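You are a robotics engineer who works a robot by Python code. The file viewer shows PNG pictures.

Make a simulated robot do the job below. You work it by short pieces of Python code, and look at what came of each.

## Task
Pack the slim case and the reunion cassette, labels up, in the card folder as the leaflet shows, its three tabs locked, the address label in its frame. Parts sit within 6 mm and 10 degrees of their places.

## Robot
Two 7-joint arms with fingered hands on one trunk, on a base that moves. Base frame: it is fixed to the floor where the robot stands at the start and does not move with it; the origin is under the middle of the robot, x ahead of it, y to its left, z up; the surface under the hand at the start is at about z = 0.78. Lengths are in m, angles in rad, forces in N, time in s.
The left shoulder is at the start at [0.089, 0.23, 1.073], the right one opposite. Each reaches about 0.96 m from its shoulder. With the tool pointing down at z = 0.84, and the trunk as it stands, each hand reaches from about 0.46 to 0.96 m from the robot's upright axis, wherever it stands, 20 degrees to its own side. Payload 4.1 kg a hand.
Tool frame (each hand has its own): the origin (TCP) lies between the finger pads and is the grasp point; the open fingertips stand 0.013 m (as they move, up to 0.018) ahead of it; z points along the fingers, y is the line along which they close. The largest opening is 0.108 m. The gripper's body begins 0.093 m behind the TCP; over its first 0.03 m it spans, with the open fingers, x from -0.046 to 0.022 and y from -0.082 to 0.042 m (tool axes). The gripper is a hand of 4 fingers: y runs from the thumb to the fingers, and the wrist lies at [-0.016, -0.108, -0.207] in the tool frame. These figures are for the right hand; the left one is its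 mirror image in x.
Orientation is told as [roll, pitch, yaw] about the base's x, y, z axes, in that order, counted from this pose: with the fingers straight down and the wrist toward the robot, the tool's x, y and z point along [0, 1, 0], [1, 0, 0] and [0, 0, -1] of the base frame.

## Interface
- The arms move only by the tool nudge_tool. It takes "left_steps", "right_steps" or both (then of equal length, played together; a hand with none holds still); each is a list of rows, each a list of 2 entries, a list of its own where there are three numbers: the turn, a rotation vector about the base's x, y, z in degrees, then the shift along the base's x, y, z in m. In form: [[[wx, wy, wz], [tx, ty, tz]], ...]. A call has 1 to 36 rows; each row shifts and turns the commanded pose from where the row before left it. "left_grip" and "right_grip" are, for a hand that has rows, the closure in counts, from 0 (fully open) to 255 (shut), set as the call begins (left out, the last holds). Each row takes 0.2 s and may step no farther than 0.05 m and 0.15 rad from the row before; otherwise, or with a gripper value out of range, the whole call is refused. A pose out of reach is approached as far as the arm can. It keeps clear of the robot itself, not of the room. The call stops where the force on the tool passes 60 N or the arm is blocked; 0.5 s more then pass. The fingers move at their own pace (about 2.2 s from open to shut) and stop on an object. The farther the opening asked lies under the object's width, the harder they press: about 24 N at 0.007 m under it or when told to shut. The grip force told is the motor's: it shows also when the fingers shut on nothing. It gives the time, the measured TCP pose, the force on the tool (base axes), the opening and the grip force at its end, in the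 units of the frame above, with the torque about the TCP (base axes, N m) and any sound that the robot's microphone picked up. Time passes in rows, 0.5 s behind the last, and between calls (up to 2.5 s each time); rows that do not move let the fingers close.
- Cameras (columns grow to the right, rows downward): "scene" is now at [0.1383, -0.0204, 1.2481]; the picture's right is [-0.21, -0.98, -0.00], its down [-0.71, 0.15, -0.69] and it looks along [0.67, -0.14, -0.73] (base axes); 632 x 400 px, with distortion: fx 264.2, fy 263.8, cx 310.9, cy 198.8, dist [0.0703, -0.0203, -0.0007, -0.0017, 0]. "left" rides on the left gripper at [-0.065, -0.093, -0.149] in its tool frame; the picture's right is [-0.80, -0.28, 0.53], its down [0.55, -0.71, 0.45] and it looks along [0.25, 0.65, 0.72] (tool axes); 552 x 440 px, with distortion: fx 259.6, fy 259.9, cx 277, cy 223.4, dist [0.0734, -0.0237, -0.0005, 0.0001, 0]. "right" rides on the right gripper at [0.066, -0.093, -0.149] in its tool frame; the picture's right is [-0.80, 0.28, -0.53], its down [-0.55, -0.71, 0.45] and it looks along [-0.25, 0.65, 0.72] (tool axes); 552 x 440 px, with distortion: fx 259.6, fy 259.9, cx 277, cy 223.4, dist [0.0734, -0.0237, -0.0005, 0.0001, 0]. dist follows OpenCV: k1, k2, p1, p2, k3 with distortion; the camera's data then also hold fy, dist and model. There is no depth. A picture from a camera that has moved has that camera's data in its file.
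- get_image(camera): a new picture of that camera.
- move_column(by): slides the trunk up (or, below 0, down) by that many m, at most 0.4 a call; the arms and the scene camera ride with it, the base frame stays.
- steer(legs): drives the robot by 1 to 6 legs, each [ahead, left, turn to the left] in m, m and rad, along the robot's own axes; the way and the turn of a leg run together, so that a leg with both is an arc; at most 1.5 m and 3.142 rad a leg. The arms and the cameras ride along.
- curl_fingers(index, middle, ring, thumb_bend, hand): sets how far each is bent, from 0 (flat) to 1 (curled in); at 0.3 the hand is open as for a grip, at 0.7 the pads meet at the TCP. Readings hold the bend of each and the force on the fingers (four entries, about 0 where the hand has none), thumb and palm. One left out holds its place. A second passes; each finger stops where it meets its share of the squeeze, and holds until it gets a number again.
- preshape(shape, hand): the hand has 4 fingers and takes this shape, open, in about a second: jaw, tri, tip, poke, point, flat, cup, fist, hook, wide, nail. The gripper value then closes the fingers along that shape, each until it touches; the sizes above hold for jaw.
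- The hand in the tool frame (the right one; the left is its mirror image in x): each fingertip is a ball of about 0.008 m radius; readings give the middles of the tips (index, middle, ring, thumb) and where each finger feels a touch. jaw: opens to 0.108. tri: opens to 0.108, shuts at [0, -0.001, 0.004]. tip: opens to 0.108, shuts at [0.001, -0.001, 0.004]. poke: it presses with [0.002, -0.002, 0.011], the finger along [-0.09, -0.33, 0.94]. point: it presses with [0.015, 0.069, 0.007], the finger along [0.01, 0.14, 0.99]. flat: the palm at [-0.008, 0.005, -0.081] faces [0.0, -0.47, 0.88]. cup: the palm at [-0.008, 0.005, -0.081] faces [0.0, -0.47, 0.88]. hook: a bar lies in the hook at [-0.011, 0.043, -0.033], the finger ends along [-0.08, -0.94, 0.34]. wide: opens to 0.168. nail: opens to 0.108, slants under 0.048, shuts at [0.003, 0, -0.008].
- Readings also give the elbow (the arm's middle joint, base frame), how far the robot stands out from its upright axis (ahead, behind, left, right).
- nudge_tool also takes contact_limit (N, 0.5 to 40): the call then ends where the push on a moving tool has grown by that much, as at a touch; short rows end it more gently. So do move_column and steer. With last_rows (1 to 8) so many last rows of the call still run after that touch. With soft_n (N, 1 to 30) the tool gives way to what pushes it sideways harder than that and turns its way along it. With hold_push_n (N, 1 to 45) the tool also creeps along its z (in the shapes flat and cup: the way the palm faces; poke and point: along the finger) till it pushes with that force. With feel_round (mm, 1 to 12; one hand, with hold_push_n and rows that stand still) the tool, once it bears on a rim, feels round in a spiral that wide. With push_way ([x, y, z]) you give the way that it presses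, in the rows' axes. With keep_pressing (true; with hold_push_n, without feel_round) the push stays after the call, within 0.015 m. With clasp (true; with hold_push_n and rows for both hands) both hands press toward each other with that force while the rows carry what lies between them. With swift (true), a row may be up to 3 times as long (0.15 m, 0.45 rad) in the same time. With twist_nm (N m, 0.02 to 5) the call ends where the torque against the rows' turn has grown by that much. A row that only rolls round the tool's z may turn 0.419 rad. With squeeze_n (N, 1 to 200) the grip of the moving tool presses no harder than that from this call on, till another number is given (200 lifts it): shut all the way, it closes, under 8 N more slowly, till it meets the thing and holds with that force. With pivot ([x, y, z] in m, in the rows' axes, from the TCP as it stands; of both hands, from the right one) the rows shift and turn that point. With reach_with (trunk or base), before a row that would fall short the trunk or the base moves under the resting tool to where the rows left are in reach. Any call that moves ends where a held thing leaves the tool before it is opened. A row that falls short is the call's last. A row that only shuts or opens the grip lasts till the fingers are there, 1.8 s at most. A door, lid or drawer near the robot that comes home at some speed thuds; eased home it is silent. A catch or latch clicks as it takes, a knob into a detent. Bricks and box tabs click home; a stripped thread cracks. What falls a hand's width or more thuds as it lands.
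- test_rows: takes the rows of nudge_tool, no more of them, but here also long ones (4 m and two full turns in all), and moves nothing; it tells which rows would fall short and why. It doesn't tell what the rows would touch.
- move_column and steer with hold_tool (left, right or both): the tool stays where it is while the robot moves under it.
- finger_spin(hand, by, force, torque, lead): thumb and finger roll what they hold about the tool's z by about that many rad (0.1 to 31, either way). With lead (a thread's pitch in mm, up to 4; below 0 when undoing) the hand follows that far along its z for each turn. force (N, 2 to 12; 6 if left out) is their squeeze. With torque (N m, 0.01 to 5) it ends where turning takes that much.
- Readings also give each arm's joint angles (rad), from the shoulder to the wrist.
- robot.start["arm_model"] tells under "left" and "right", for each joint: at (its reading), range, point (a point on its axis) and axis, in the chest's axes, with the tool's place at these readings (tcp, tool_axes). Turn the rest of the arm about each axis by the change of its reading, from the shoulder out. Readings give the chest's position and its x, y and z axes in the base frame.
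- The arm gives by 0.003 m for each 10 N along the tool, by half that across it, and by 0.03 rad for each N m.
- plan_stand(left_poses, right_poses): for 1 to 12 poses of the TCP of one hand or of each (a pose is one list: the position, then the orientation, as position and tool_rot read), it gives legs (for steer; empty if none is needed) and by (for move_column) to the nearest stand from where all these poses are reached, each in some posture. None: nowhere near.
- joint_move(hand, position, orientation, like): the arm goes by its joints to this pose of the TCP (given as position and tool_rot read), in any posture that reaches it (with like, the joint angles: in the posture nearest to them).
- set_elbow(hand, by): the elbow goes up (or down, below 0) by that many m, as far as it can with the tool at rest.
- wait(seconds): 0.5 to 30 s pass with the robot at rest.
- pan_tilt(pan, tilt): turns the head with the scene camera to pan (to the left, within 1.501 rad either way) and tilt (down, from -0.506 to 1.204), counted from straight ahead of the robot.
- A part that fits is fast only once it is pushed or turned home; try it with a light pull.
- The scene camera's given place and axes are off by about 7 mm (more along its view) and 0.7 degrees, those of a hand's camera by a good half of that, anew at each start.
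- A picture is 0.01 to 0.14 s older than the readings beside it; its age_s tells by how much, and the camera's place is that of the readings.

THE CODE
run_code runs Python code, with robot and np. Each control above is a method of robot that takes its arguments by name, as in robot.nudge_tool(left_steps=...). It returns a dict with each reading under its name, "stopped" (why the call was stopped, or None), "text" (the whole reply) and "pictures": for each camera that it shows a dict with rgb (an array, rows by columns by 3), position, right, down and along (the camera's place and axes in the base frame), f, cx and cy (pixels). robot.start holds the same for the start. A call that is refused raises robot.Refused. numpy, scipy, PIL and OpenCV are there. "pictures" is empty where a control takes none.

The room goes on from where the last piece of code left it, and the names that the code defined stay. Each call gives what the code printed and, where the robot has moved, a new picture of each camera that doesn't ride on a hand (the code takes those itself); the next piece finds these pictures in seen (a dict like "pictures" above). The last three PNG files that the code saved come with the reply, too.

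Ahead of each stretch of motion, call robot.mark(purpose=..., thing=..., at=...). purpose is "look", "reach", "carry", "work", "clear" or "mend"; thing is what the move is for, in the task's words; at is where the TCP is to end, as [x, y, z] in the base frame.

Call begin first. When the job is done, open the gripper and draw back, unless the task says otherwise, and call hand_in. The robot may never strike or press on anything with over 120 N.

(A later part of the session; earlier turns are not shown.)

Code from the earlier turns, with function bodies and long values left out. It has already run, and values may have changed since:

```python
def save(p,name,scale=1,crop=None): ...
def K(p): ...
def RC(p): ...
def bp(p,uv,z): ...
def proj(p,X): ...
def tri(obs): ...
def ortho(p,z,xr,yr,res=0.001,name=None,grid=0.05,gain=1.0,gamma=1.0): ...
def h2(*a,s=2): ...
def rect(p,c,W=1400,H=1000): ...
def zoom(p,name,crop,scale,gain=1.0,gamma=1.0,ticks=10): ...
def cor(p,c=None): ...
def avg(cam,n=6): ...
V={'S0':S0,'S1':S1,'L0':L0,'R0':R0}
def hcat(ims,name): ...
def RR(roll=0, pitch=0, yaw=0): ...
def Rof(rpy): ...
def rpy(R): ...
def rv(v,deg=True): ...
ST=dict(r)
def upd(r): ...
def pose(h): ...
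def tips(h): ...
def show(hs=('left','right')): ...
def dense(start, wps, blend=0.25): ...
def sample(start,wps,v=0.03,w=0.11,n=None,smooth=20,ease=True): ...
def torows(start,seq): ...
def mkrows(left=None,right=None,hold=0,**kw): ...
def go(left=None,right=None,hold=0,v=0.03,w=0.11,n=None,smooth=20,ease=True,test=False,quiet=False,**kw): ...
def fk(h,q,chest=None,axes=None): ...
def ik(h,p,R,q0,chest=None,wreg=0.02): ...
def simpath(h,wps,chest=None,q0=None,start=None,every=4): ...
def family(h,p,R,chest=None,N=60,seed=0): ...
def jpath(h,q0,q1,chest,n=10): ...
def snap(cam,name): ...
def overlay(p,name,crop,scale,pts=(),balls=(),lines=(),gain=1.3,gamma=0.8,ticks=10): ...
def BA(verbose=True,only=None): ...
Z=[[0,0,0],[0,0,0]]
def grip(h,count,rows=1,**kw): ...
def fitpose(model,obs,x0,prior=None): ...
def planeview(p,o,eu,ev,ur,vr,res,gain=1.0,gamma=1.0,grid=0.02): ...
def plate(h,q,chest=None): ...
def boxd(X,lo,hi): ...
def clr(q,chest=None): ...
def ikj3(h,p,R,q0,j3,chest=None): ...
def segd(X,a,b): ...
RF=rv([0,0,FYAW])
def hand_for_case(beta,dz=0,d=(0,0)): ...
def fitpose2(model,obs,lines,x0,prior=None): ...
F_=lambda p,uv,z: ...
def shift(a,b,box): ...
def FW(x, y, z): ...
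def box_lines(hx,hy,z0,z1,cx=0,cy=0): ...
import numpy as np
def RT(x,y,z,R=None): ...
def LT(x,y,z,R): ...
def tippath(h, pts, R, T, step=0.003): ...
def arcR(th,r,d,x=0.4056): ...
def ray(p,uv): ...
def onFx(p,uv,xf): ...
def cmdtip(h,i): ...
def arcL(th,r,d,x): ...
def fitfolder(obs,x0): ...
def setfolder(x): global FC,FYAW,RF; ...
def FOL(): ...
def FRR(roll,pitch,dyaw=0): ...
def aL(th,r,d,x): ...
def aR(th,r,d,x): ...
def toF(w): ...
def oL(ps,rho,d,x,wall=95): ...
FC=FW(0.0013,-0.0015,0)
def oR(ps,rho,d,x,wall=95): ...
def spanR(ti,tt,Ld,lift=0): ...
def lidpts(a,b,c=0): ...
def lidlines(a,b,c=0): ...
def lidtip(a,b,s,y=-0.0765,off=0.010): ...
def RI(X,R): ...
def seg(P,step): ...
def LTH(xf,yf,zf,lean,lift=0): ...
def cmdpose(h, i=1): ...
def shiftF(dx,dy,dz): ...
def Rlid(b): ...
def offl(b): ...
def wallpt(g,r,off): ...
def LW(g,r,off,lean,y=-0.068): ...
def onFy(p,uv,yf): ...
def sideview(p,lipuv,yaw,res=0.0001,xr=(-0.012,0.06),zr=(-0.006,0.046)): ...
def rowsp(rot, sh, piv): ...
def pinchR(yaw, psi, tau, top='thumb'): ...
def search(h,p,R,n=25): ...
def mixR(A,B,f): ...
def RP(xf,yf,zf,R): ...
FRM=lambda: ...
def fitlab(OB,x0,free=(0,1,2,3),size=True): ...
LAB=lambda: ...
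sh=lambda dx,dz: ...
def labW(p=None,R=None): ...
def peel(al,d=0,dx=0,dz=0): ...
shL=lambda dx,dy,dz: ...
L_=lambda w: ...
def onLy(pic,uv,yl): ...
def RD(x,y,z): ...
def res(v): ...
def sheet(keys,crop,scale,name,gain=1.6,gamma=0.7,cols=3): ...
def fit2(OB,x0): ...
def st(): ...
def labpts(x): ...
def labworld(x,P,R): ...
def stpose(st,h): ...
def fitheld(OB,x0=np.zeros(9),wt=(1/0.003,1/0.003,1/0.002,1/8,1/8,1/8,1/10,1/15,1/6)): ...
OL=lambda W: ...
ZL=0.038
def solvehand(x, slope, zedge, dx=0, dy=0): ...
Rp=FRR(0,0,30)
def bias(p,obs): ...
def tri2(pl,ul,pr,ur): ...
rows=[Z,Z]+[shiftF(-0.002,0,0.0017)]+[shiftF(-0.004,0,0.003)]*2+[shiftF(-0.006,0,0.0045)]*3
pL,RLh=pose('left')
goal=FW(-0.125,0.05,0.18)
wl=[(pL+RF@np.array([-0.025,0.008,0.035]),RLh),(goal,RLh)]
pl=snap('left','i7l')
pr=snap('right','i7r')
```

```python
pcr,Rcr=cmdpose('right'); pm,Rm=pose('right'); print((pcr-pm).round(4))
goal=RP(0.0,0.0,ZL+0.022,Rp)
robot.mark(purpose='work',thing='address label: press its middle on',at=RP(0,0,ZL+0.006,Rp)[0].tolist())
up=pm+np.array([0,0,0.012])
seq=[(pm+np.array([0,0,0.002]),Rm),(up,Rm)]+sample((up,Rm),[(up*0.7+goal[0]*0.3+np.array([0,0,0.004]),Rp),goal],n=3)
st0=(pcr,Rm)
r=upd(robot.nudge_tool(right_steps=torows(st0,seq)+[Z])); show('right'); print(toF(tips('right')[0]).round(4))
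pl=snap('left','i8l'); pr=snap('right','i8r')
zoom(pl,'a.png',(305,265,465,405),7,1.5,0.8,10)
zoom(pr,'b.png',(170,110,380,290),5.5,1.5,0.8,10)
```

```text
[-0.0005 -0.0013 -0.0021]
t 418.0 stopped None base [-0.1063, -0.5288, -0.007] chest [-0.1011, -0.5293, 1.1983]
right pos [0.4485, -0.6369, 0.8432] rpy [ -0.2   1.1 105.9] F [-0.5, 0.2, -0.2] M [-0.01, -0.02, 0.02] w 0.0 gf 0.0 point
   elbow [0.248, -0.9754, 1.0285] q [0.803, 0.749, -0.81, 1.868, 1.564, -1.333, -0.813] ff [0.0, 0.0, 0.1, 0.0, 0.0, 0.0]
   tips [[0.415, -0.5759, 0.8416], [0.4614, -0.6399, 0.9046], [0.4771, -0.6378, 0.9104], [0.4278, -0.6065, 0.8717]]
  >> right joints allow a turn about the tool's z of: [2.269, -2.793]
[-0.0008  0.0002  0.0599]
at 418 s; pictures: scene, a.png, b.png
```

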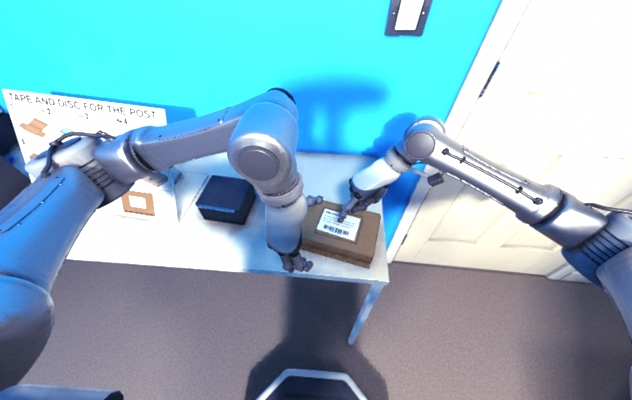

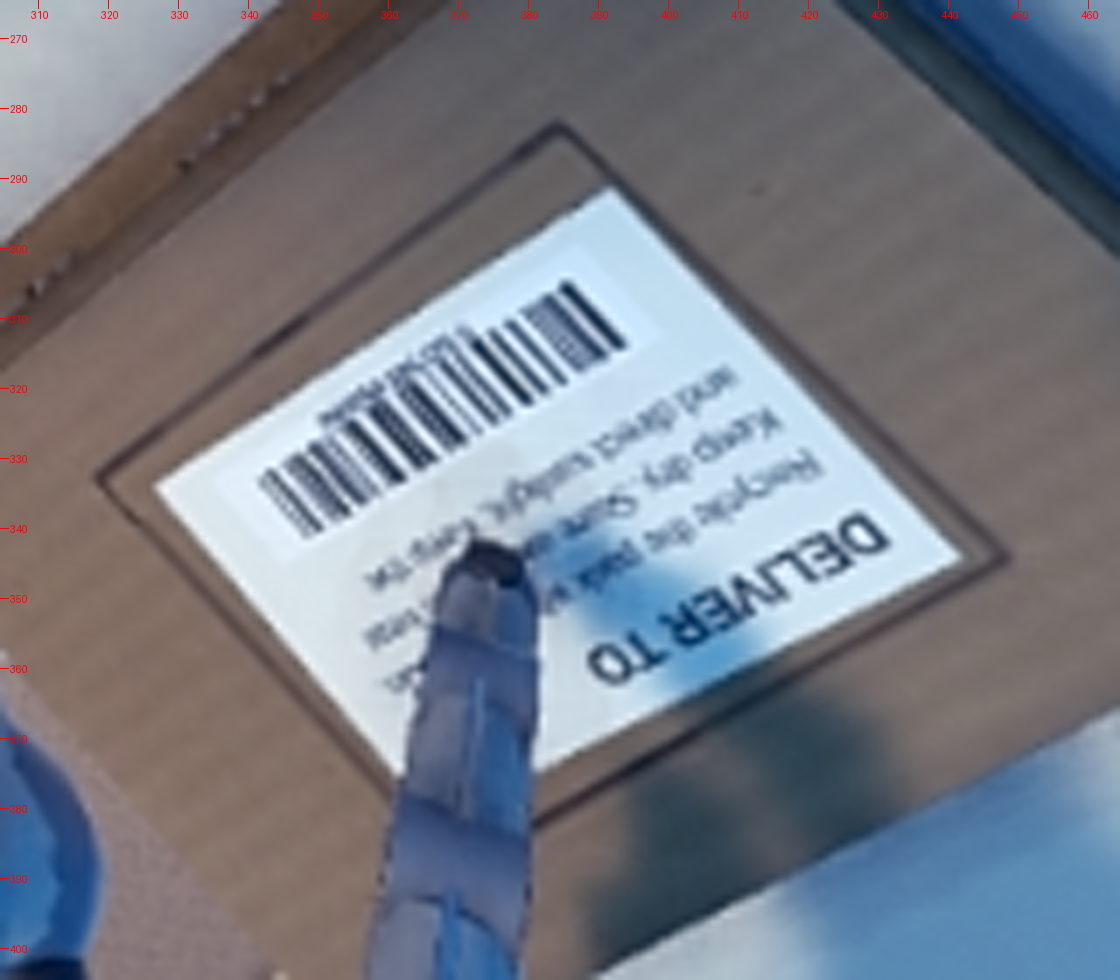

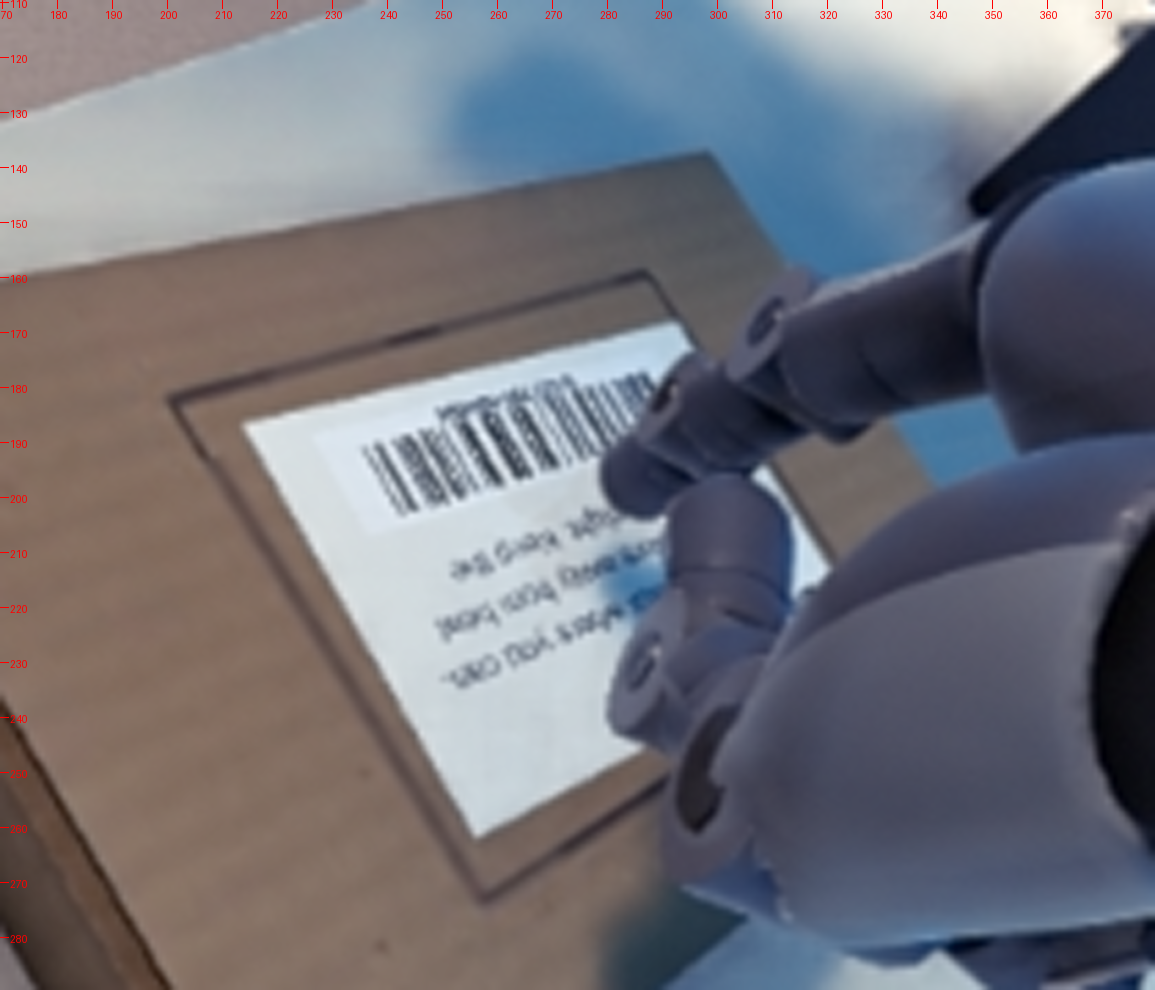

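```python
SG=dict(NL=(-1,1),FL=(1,1),FR=(1,-1),NR=(-1,-1))
def rigid(P,half):
    A=np.array([np.array(SG[k])*half for k in P]); B=np.array([P[k] for k in P])
    a=A-A.mean(0); b=B-B.mean(0); th=np.arctan2((a[:,0]*b[:,1]-a[:,1]*b[:,0]).sum(),(a*b).sum()); R=np.array([[np.cos(th),-np.sin(th)],[np.sin(th),np.cos(th)]])
    return B.mean(0)-R@A.mean(0),np.degrees(th)
def laboff(p,fr,lb):
    f={k:np.array(F_(p,[u],FC[2]+ZL)[0]) for k,u in fr.items()}; l={k:np.array(F_(p,[u],FC[2]+ZL+0.0004)[0]) for k,u in lb.items()}
    cf,tf=rigid(f,np.array([0.0425,0.0545])); cl,tl=rigid(l,np.array([0.035,0.05]))
    print('frame',cf.round(4),round(tf,1),'label-frame',((cl-cf)*1000).round(1),'mm',round(tl-tf,1),'deg')
laboff(pl,dict(NL=(384.3,282.4),FL=(448.2,344.2),NR=(318.6,332.7)),dict(NL=(391.7,291.1),FL=(442,344.2),NR=(326.4,334)))
laboff(pr,dict(NL=(286.6,158.9),FR=(257.8,273.4),NR=(200.6,182.4)),dict(NL=(292.5,167.9),FR=(256,262),NR=(213.4,186.8)))
```

```text
frame [-0.0009  0.0025] -0.2 label-frame [1.7 1.6] mm -2.8 deg
frame [-0.0003  0.0018] 0.1 label-frame [2.  1.5] mm -3.1 deg
at 418 s; pictures: none, as the robot has not moved
```

```python
LCx,LCy=0.0016,0.0033
r=go(right=[RP(LCx,LCy,ZL+0.0095,Rp)],n=3,quiet=True); print(toF(tips('right')[0]).round(4),ST['right_contact_force'])
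r=upd(robot.nudge_tool(right_steps=[Z]*6,hold_push_n=12,push_way=[0,0,-1])); show('right'); print(toF(tips('right')[0]).round(4), (cmdpose('right')[0]-pose('right')[0]).round(4))
pl=snap('left','i9l'); pr=snap('right','i9r')
zoom(pl,'a.png',(305,265,465,405),7,1.5,0.8,10)
zoom(pr,'b.png',(170,110,380,290),5.5,1.5,0.8,10)
```

```text
[0.0032 0.003  0.0453] [0.4, 0.3, 0.3]
t 420.6 stopped None base [-0.1063, -0.5288, -0.007] chest [-0.1035, -0.5308, 1.1976]
right pos [0.4529, -0.6359, 0.8236] rpy [ 1.000e-01 -1.500e+00  1.058e+02] F [0.7, -2.9, 10.7] M [0.68, 0.39, 0.05] w 0.0 gf 0.1 point
   elbow [0.2413, -0.97, 1.0173] q [0.778, 0.726, -0.806, 1.803, 1.583, -1.309, -0.881] ff [10.7, 0.0, 0.0, 0.0, 0.0, 0.0]
   tips [[0.4197, -0.5734, 0.8263], [0.4669, -0.6415, 0.8846], [0.4827, -0.6397, 0.8902], [0.4328, -0.6066, 0.8537]]
  >> left_mean force: [-0.38, -0.04, -0.07]
  >> right_mean force: [1.48, -2.39, 8.85]
  >> right_touch: [[0.0181, 0.0732, 0.0055], -, -, -]
  >> right joints allow a turn about the tool's z of: [2.269, -2.618]
[0.0032 0.0038 0.0446] [ 0.0007  0.0005 -0.006 ]
at 421 s; pictures: scene, a.png, b.png
```

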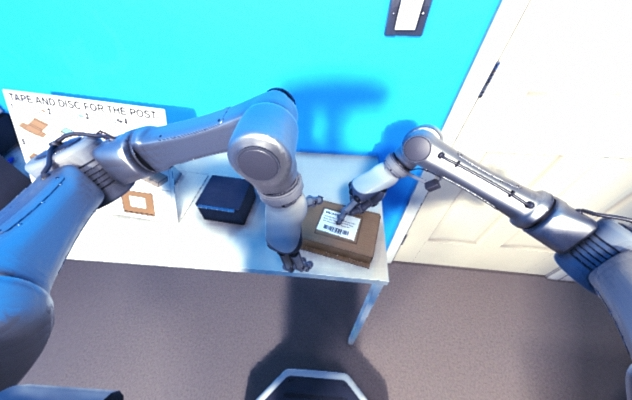

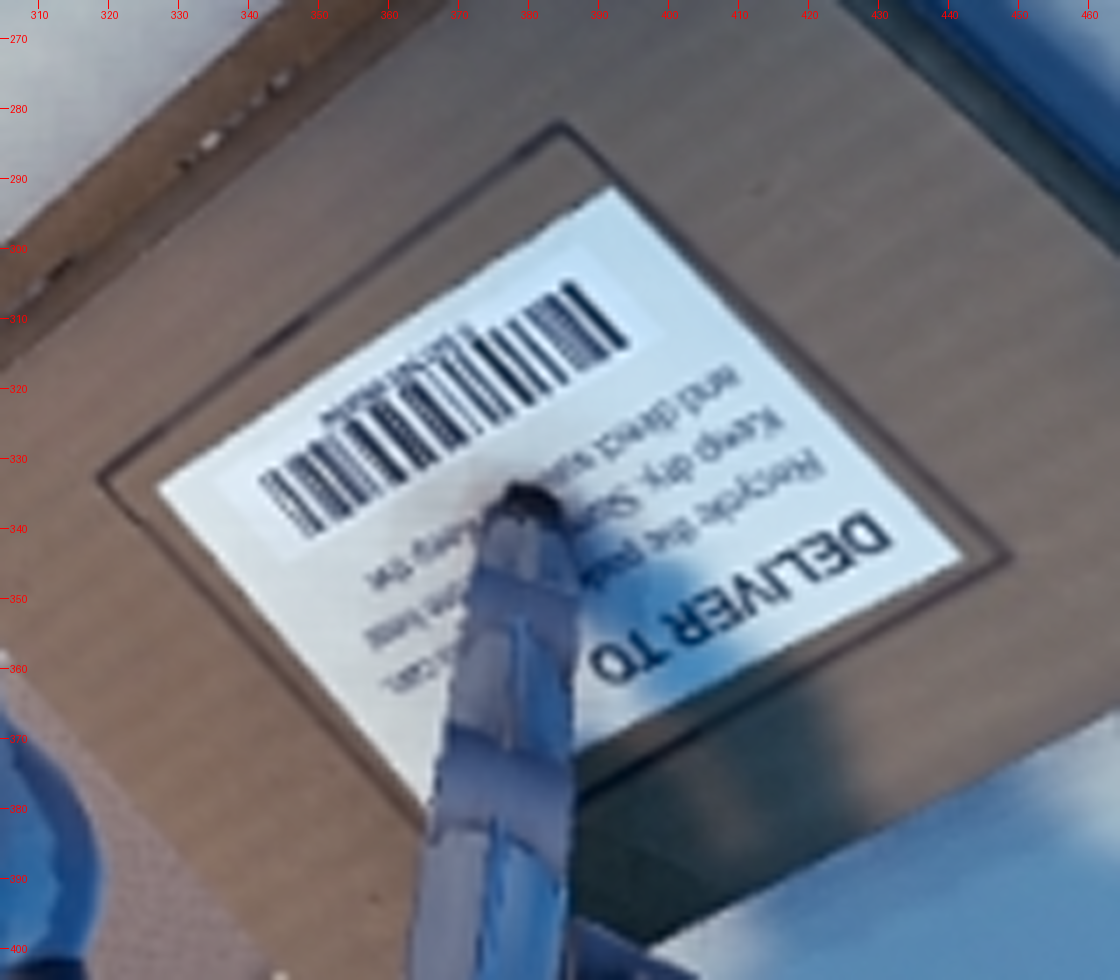

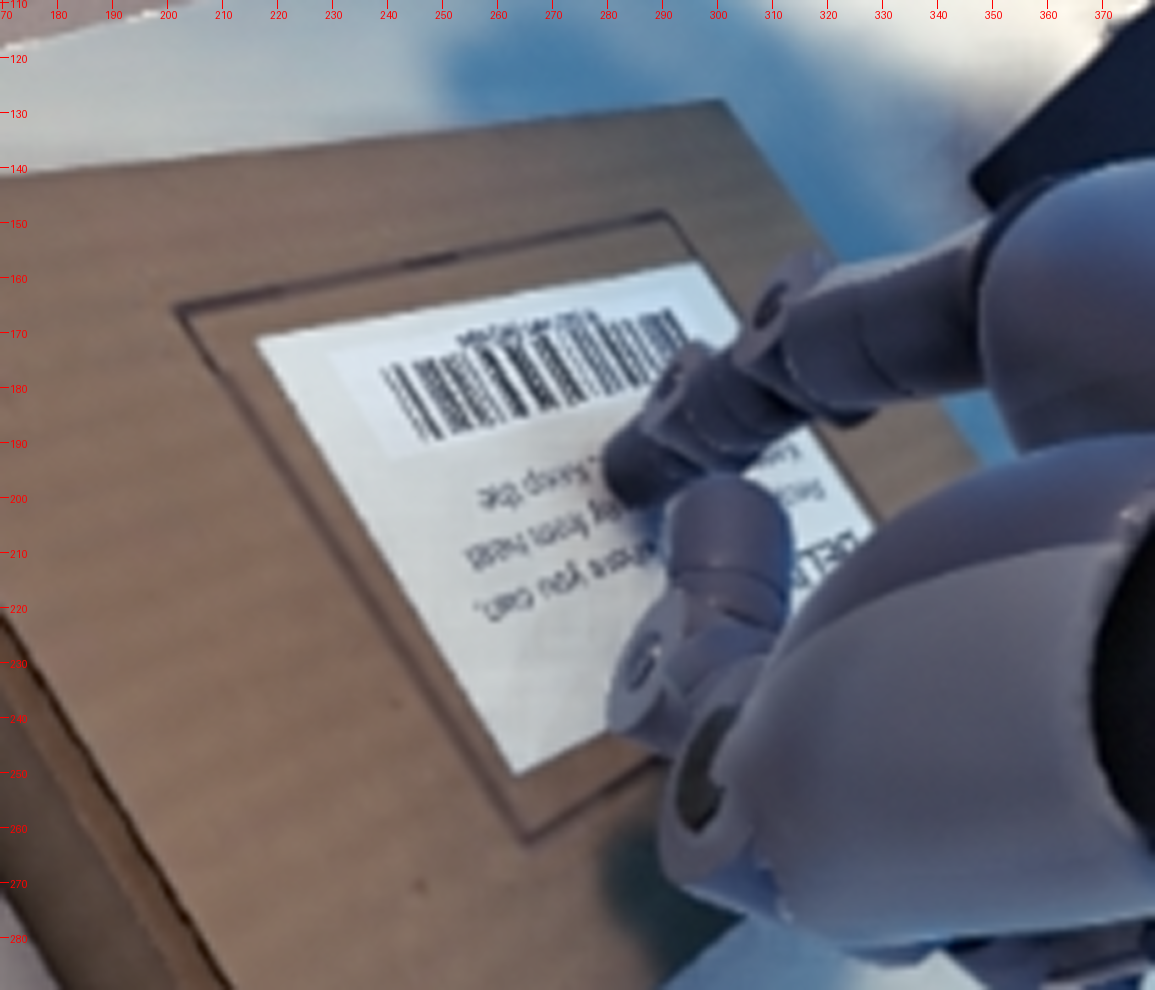

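```python
Q=rv([0,0,-3.0])
cells=[(-1,0),(-1,1),(0,1),(1,1),(1,0),(1,-1),(0,-1),(-1,-1)]
cur=np.zeros(3); dz=0.0008
for c in cells:
    tgt=Q@np.array([c[0]*0.0234,c[1]*0.033,0])+np.array([-0.001,0,0]); d=tgt-cur; cur=tgt
    robot.mark(purpose='work',thing='address label: press it down all round',at=RP(LCx+tgt[0],LCy+tgt[1],ZL+0.006,Rp)[0].tolist())
    rows=[shiftF(0,0,0.006),shiftF(0,0,0.006),shiftF(0.45*d[0],0.45*d[1],0.002),shiftF(0.5*d[0],0.5*d[1],-0.001),shiftF(0.05*d[0],0.05*d[1],-0.005),shiftF(0,0,-0.005),shiftF(0,0,-0.003+dz),Z,Z]
    r=upd(robot.nudge_tool(right_steps=rows)); F=np.array(ST['right_contact_force']); f=ST['right_finger forces'][0]
    print(c,ST['t'],ST['stopped'],F,f,toF(tips('right')[0]).round(4),[l for l in ST['text'].split('\n') if 'sound' in l or 'heard' in l])
    dz=float(np.clip((f-9.5)*0.0003,-0.001,0.001))
    if ST['stopped'] or f>18 or f<3: break
    pl=snap('left','j%d%dl'%(c[0]+1,c[1]+1))
sheet([k for k in V if k.startswith('j') and len(k)==4],(305,265,465,405),3,'a.png',1.5,0.8,3)
```

```text
(-1, 0) 422.6 None [ 1.2 -2.2 10.6] 10.5 [-0.0214  0.0044  0.0438] []
(-1, 1) 424.5 None [ 1.2 -2.9  9.2] 10.0 [-0.0191  0.037   0.0442] []
(0, 1) 426.6 None [ 0.6 -3.4 10.1] 9.8 [0.0026 0.0368 0.0441] []
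(1, 1) 428.8 None [ 1.5 -1.8  8.5] 8.7 [0.0272 0.0363 0.0438] []
(1, 0) 431.1 None [ 0.  -0.2  8.1] 8.0 [0.0241 0.0027 0.0433] []
(1, -1) 433.4 None [ 0.8 -3.  10. ] 10.4 [ 0.0221 -0.0332  0.0437] []
(0, -1) 435.7 None [ 0.2 -3.4  9. ] 9.4 [-0.     -0.031   0.0436] []
(-1, -1) 437.7 None [ 1.7 -5.  11. ] 11.1 [-0.0239 -0.0296  0.0439] []
at 438 s; pictures: scene, a.png
```

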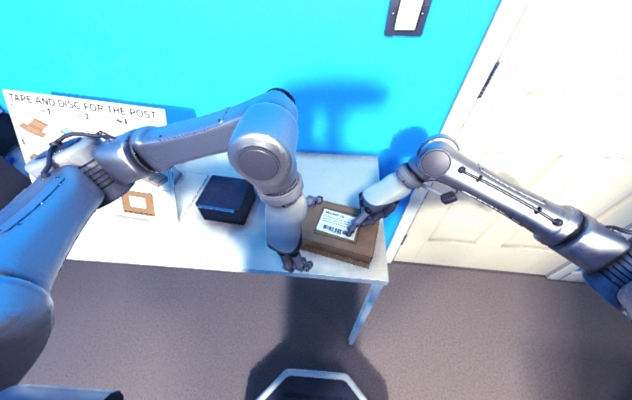

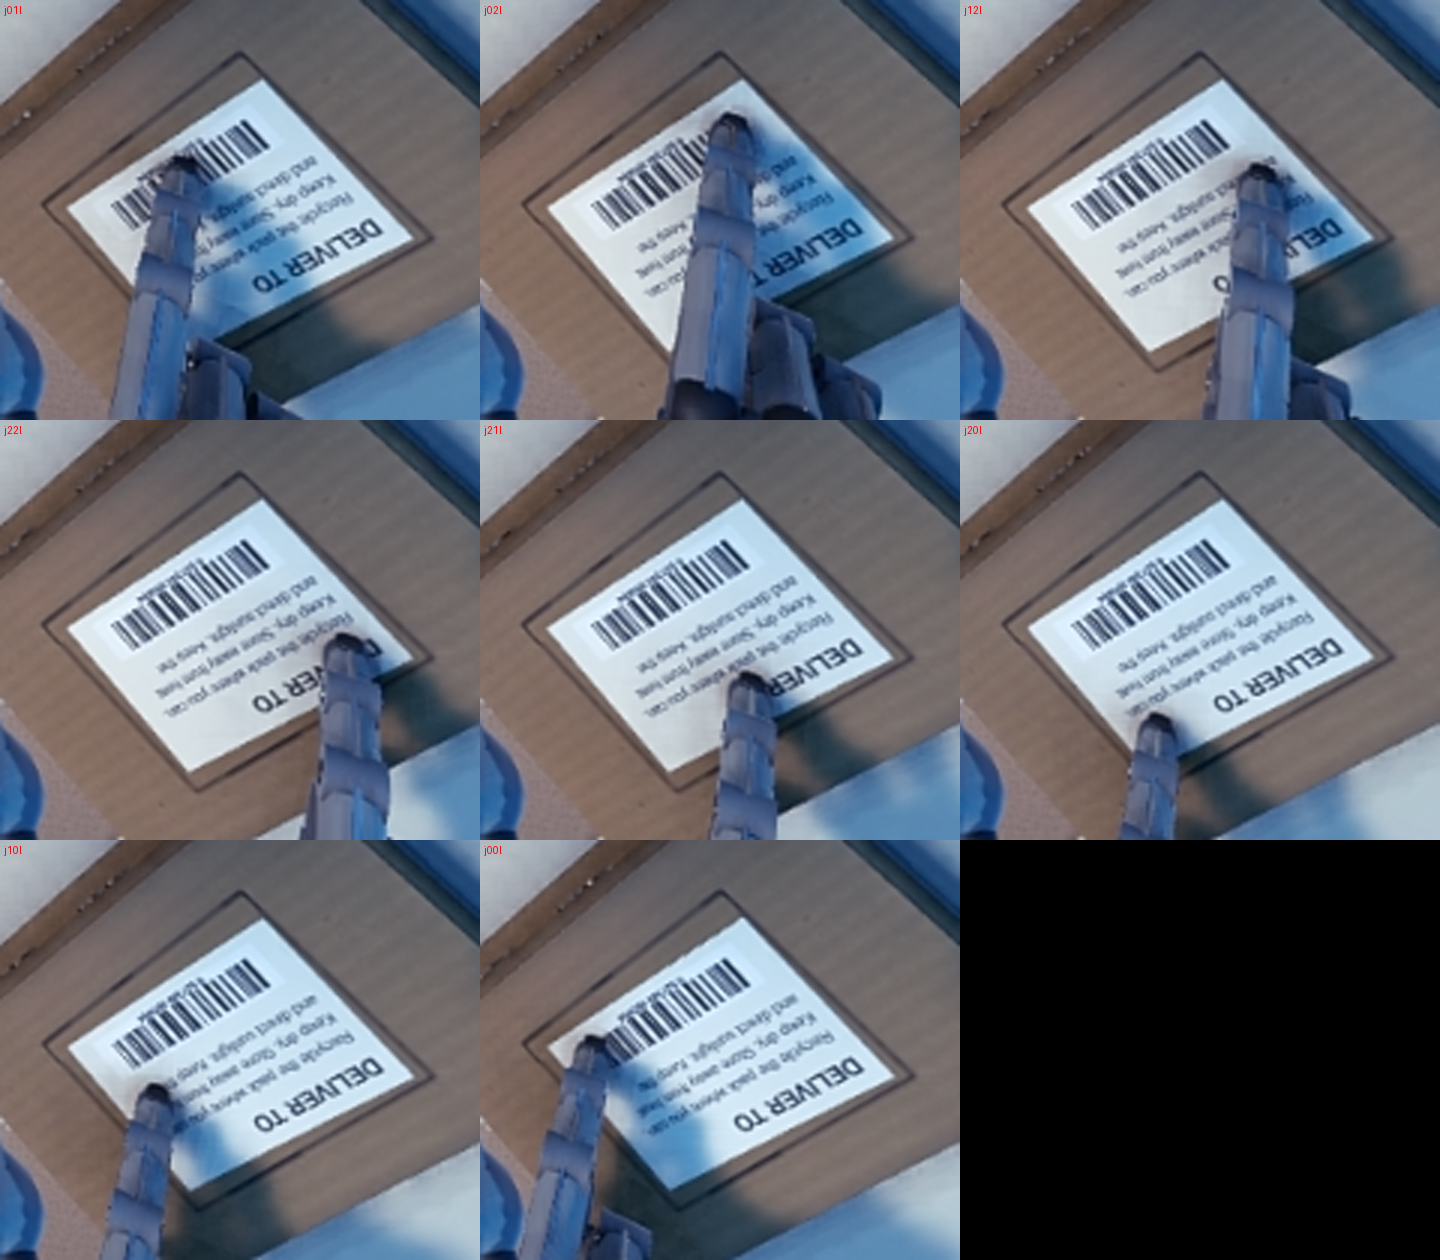

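```python
pm,Rm=pose('right'); goal=pm+np.array([-0.05,-0.07,0.16])
robot.mark(purpose='clear',thing='card folder with its label: right hand draws back',at=goal.tolist())
up=pm+np.array([0,0,0.012])
rows=[shiftF(0,0,0.006),shiftF(0,0,0.011)]+torows((up,Rm),sample((up,Rm),[(up+np.array([-0.004,-0.006,0.04]),Rm),(goal,Rm)],v=0.022,ease=True))
print(robot.test_rows(right_steps=rows)['text'][:40])
r=upd(robot.nudge_tool(right_steps=rows,right_grip=0))
r=upd(robot.preshape(shape='jaw',hand='right')); show(['left','right'])
pl=snap('left','k0l'); pr=snap('right','k0r'); ps=snap('scene','k0s')
zoom(pl,'a.png',(255,215,525,440),4.5,1.4,0.8,10)
zoom(pr,'b.png',(0,0,552,440),2,1.3,0.8,20)
zoom(ps,'c.png',(180,150,400,290),6,1.1,0.9,10)
```

```text
every row is in reach
right fingertips a
t 441.3 stopped None base [-0.1063, -0.5288, -0.007] chest [-0.103, -0.5311, 1.1976]
left pos [0.3072, -0.4984, 0.9614] rpy [ 14.   37.4 162.3] F [-0.3, 0.1, 0.0] M [-0.01, -0.02, 0.03] w 0.105 gf 0.1 jaw
   elbow [0.3121, -0.1414, 1.0892] q [1.059, 0.661, -0.906, 2.164, -1.703, 1.717, 1.143] ff [0.0, 0.0, 0.1, 0.0, 0.1, 0.0]
   tips [[0.2667, -0.4774, 0.9196], [0.2574, -0.4935, 0.922], [0.249, -0.5091, 0.9281], [0.3508, -0.5196, 0.9978]]
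right pos [0.3693, -0.7311, 0.9833] rpy [1.000e-01 0.000e+00 1.058e+02] F [0.6, -0.4, -0.4] M [-0.03, -0.04, -0.01] w 0.1024 gf 0.0 jaw
   elbow [0.1844, -1.0763, 1.1069] q [0.759, 1.105, -0.52, 2.213, 1.904, -1.421, -0.698] ff [0.0, 0.0, 0.1, 0.1, 0.0, 0.0]
   tips [[0.344, -0.6739, 0.98], [0.3624, -0.672, 0.9785], [0.3824, -0.6759, 0.9817], [0.3914, -0.7841, 0.9801]]
at 441 s; pictures: scene, a.png, b.png, c.png
```

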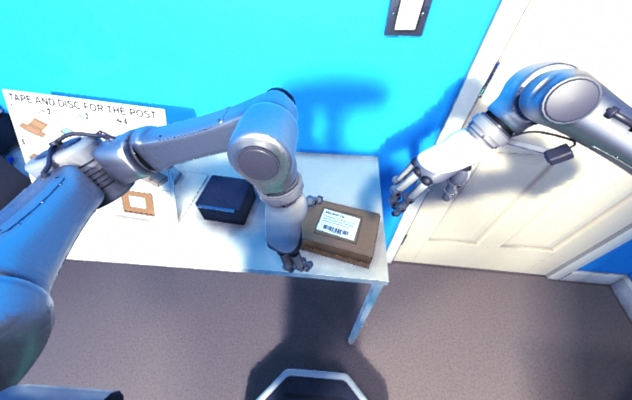

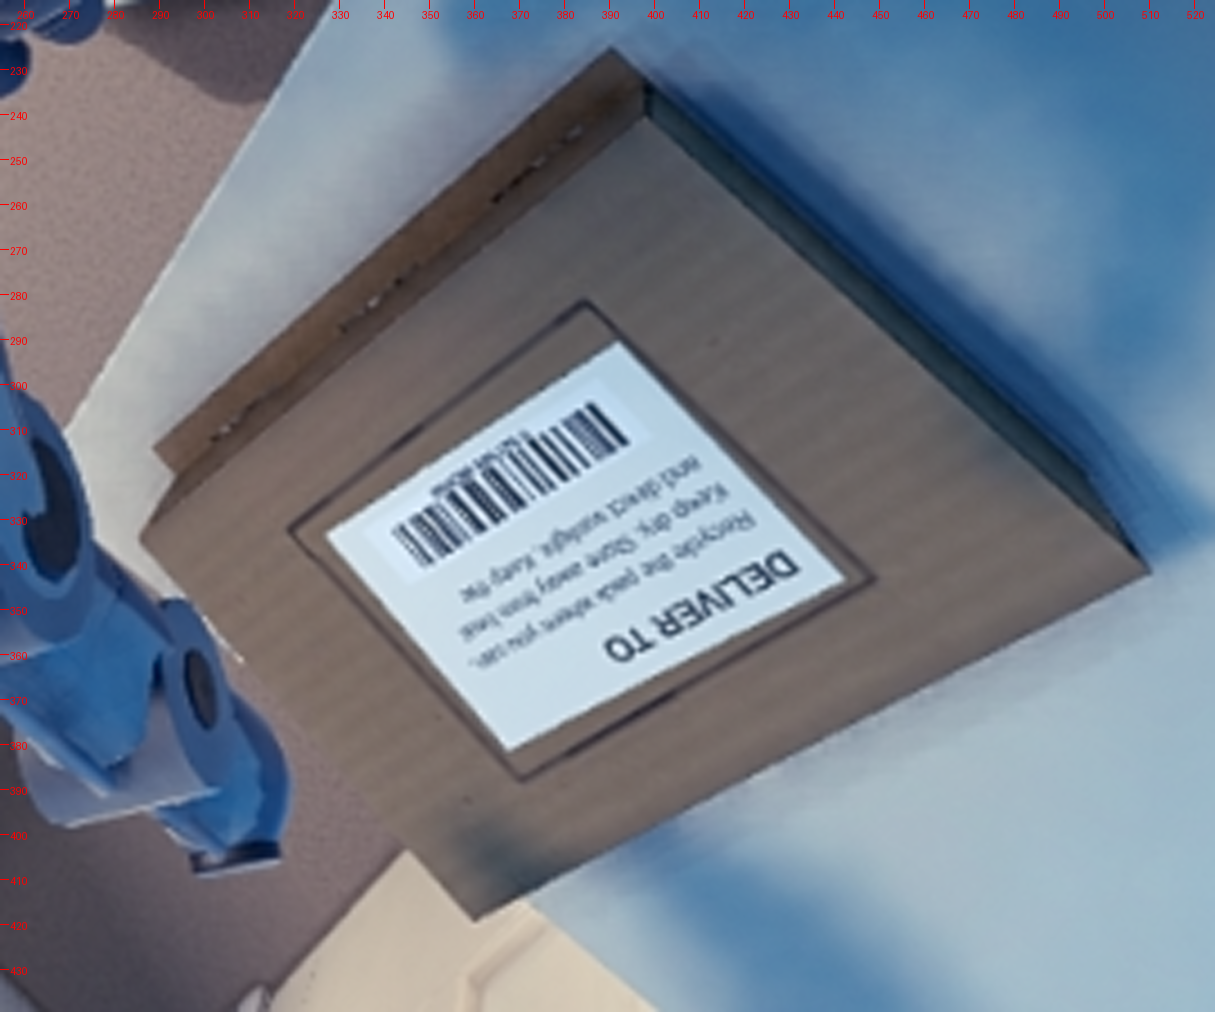

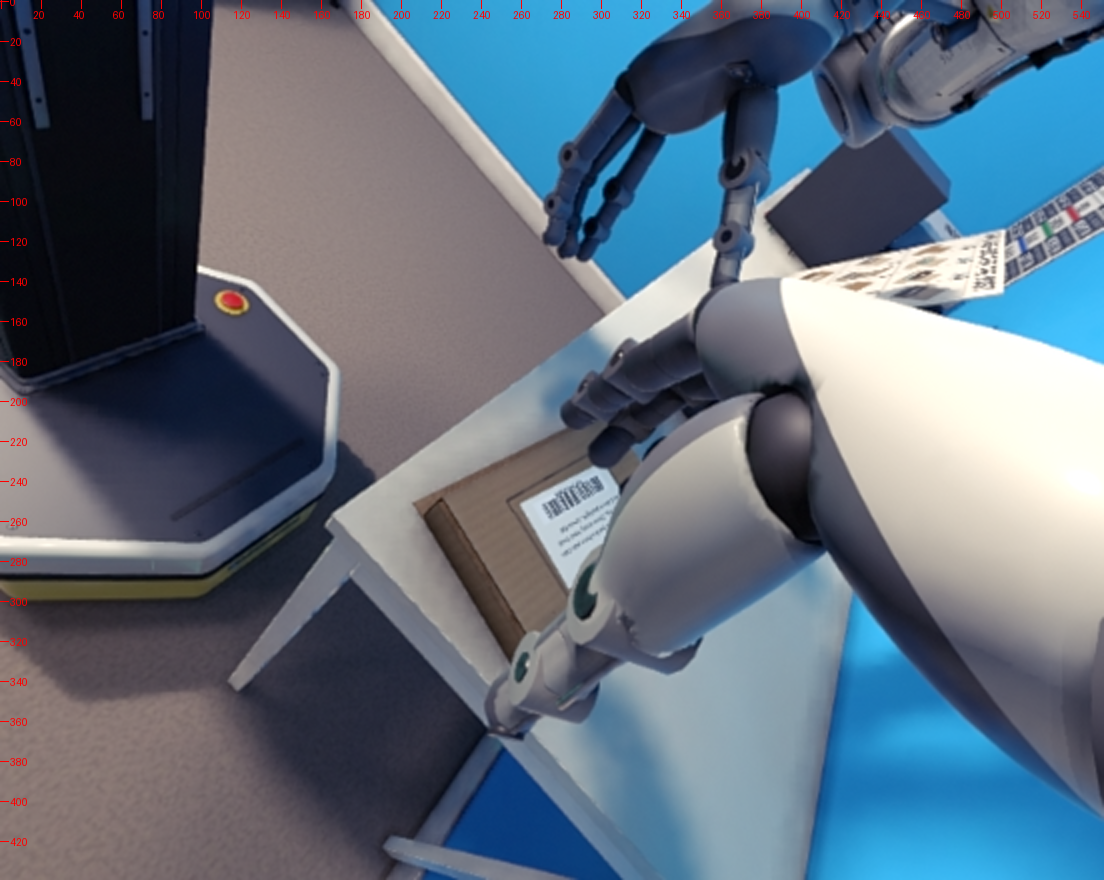

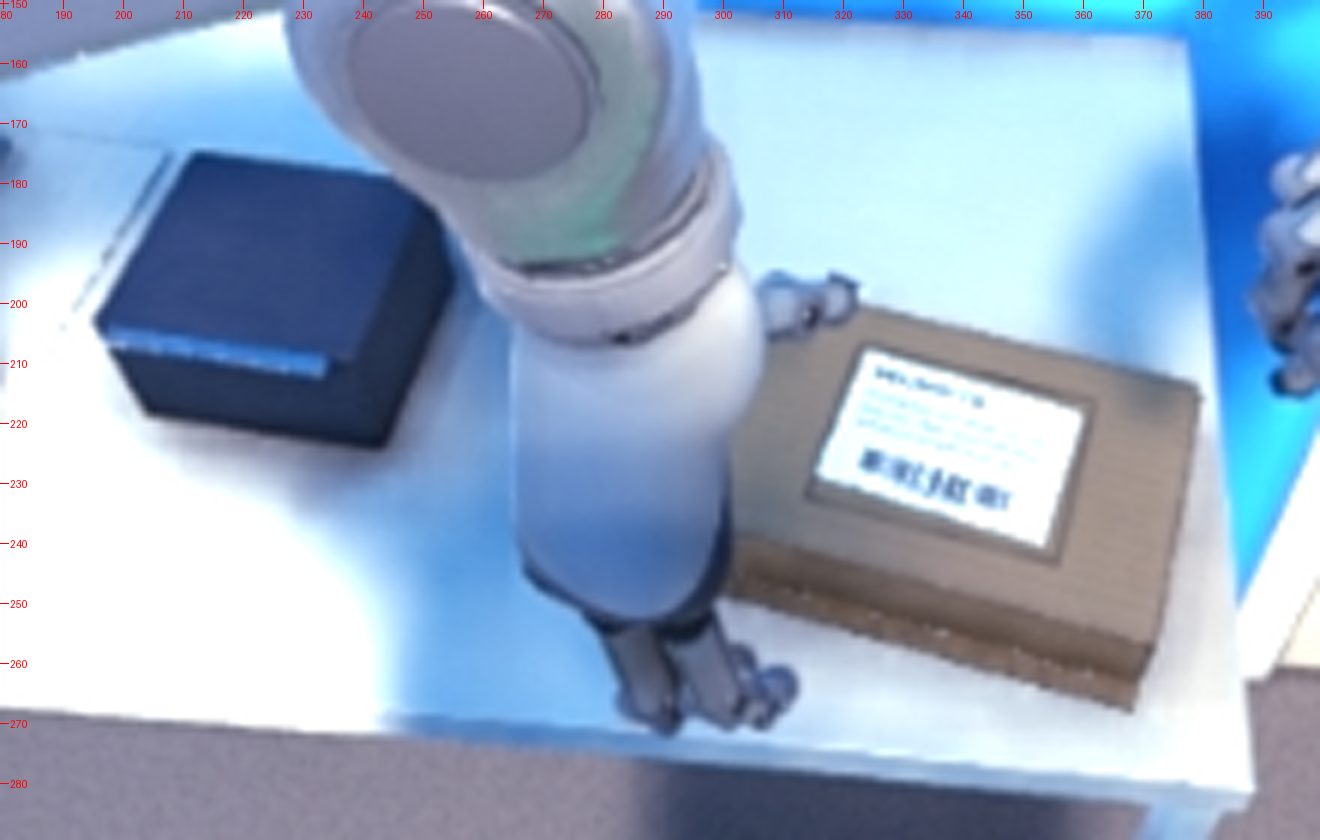

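```python
laboff(pl,dict(NL=(384.4,281.6),FL=(448.8,343.2),NR=(318.8,332.2),FR=(370.6,387.8)),dict(NL=(391.8,290.2),FL=(442.5,343.2),NR=(326.8,333.4),FR=(367.3,381.6)))
# dispenser: front bottom corners and far top-left corner, now and before the label was touched
print('now ',bp(ps,[(204,218.5),(243.5,224)],0.78).round(3).tolist())
print('start',bp(V['S0'],[(359.5,227.5),(415,226.5)],0.78).round(3).tolist())
zoom(pl,'a.png',(280,215,410,345),8,2.0,0.8,10)
```

```text
frame [0.     0.0013] 0.0 label-frame [1.8 1.2] mm -2.9 deg
now  [[0.44, -0.195, 0.78], [0.428, -0.311, 0.78]]
start [[0.455, -0.202, 0.78], [0.43, -0.321, 0.78]]
at 441 s; pictures: a.png
```

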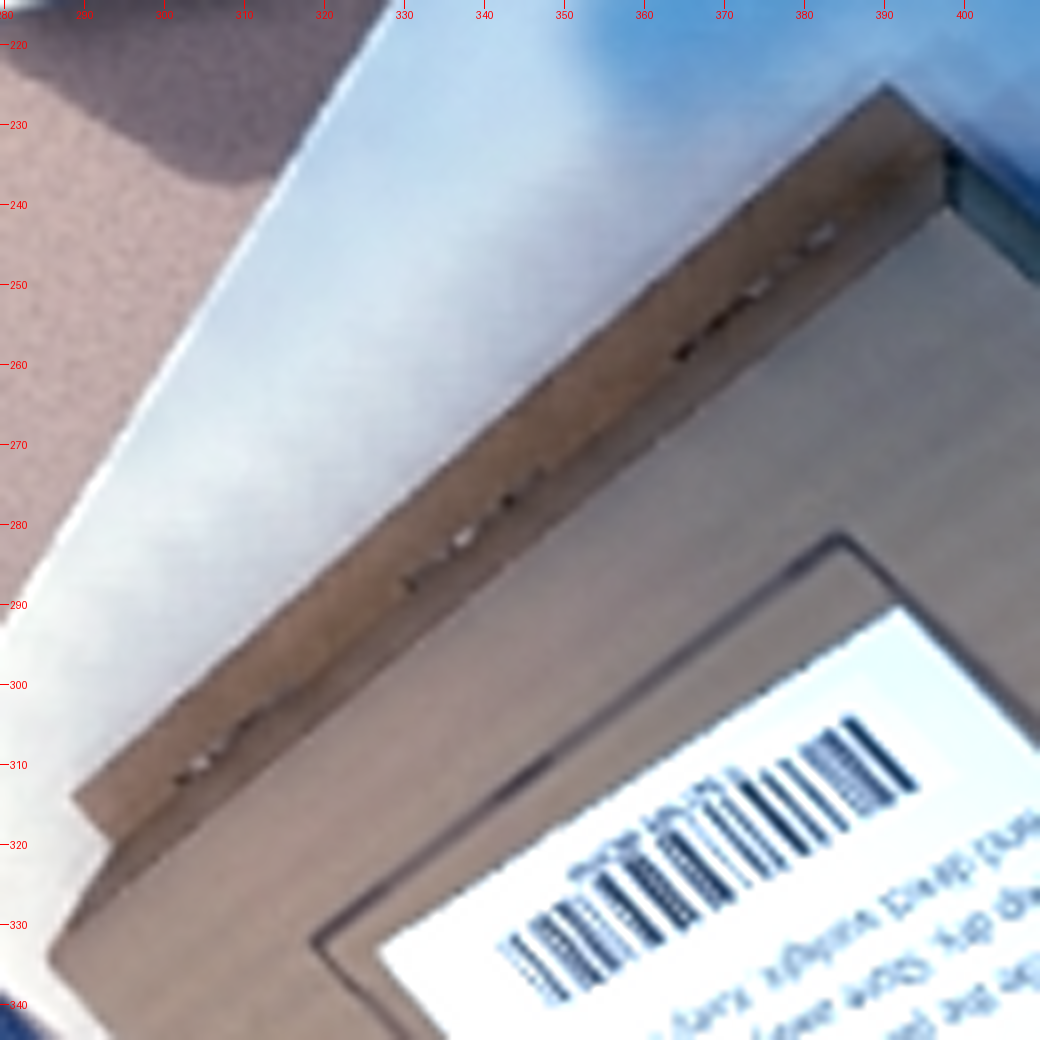

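Request:
hand_in()

```text
Handed in.
```

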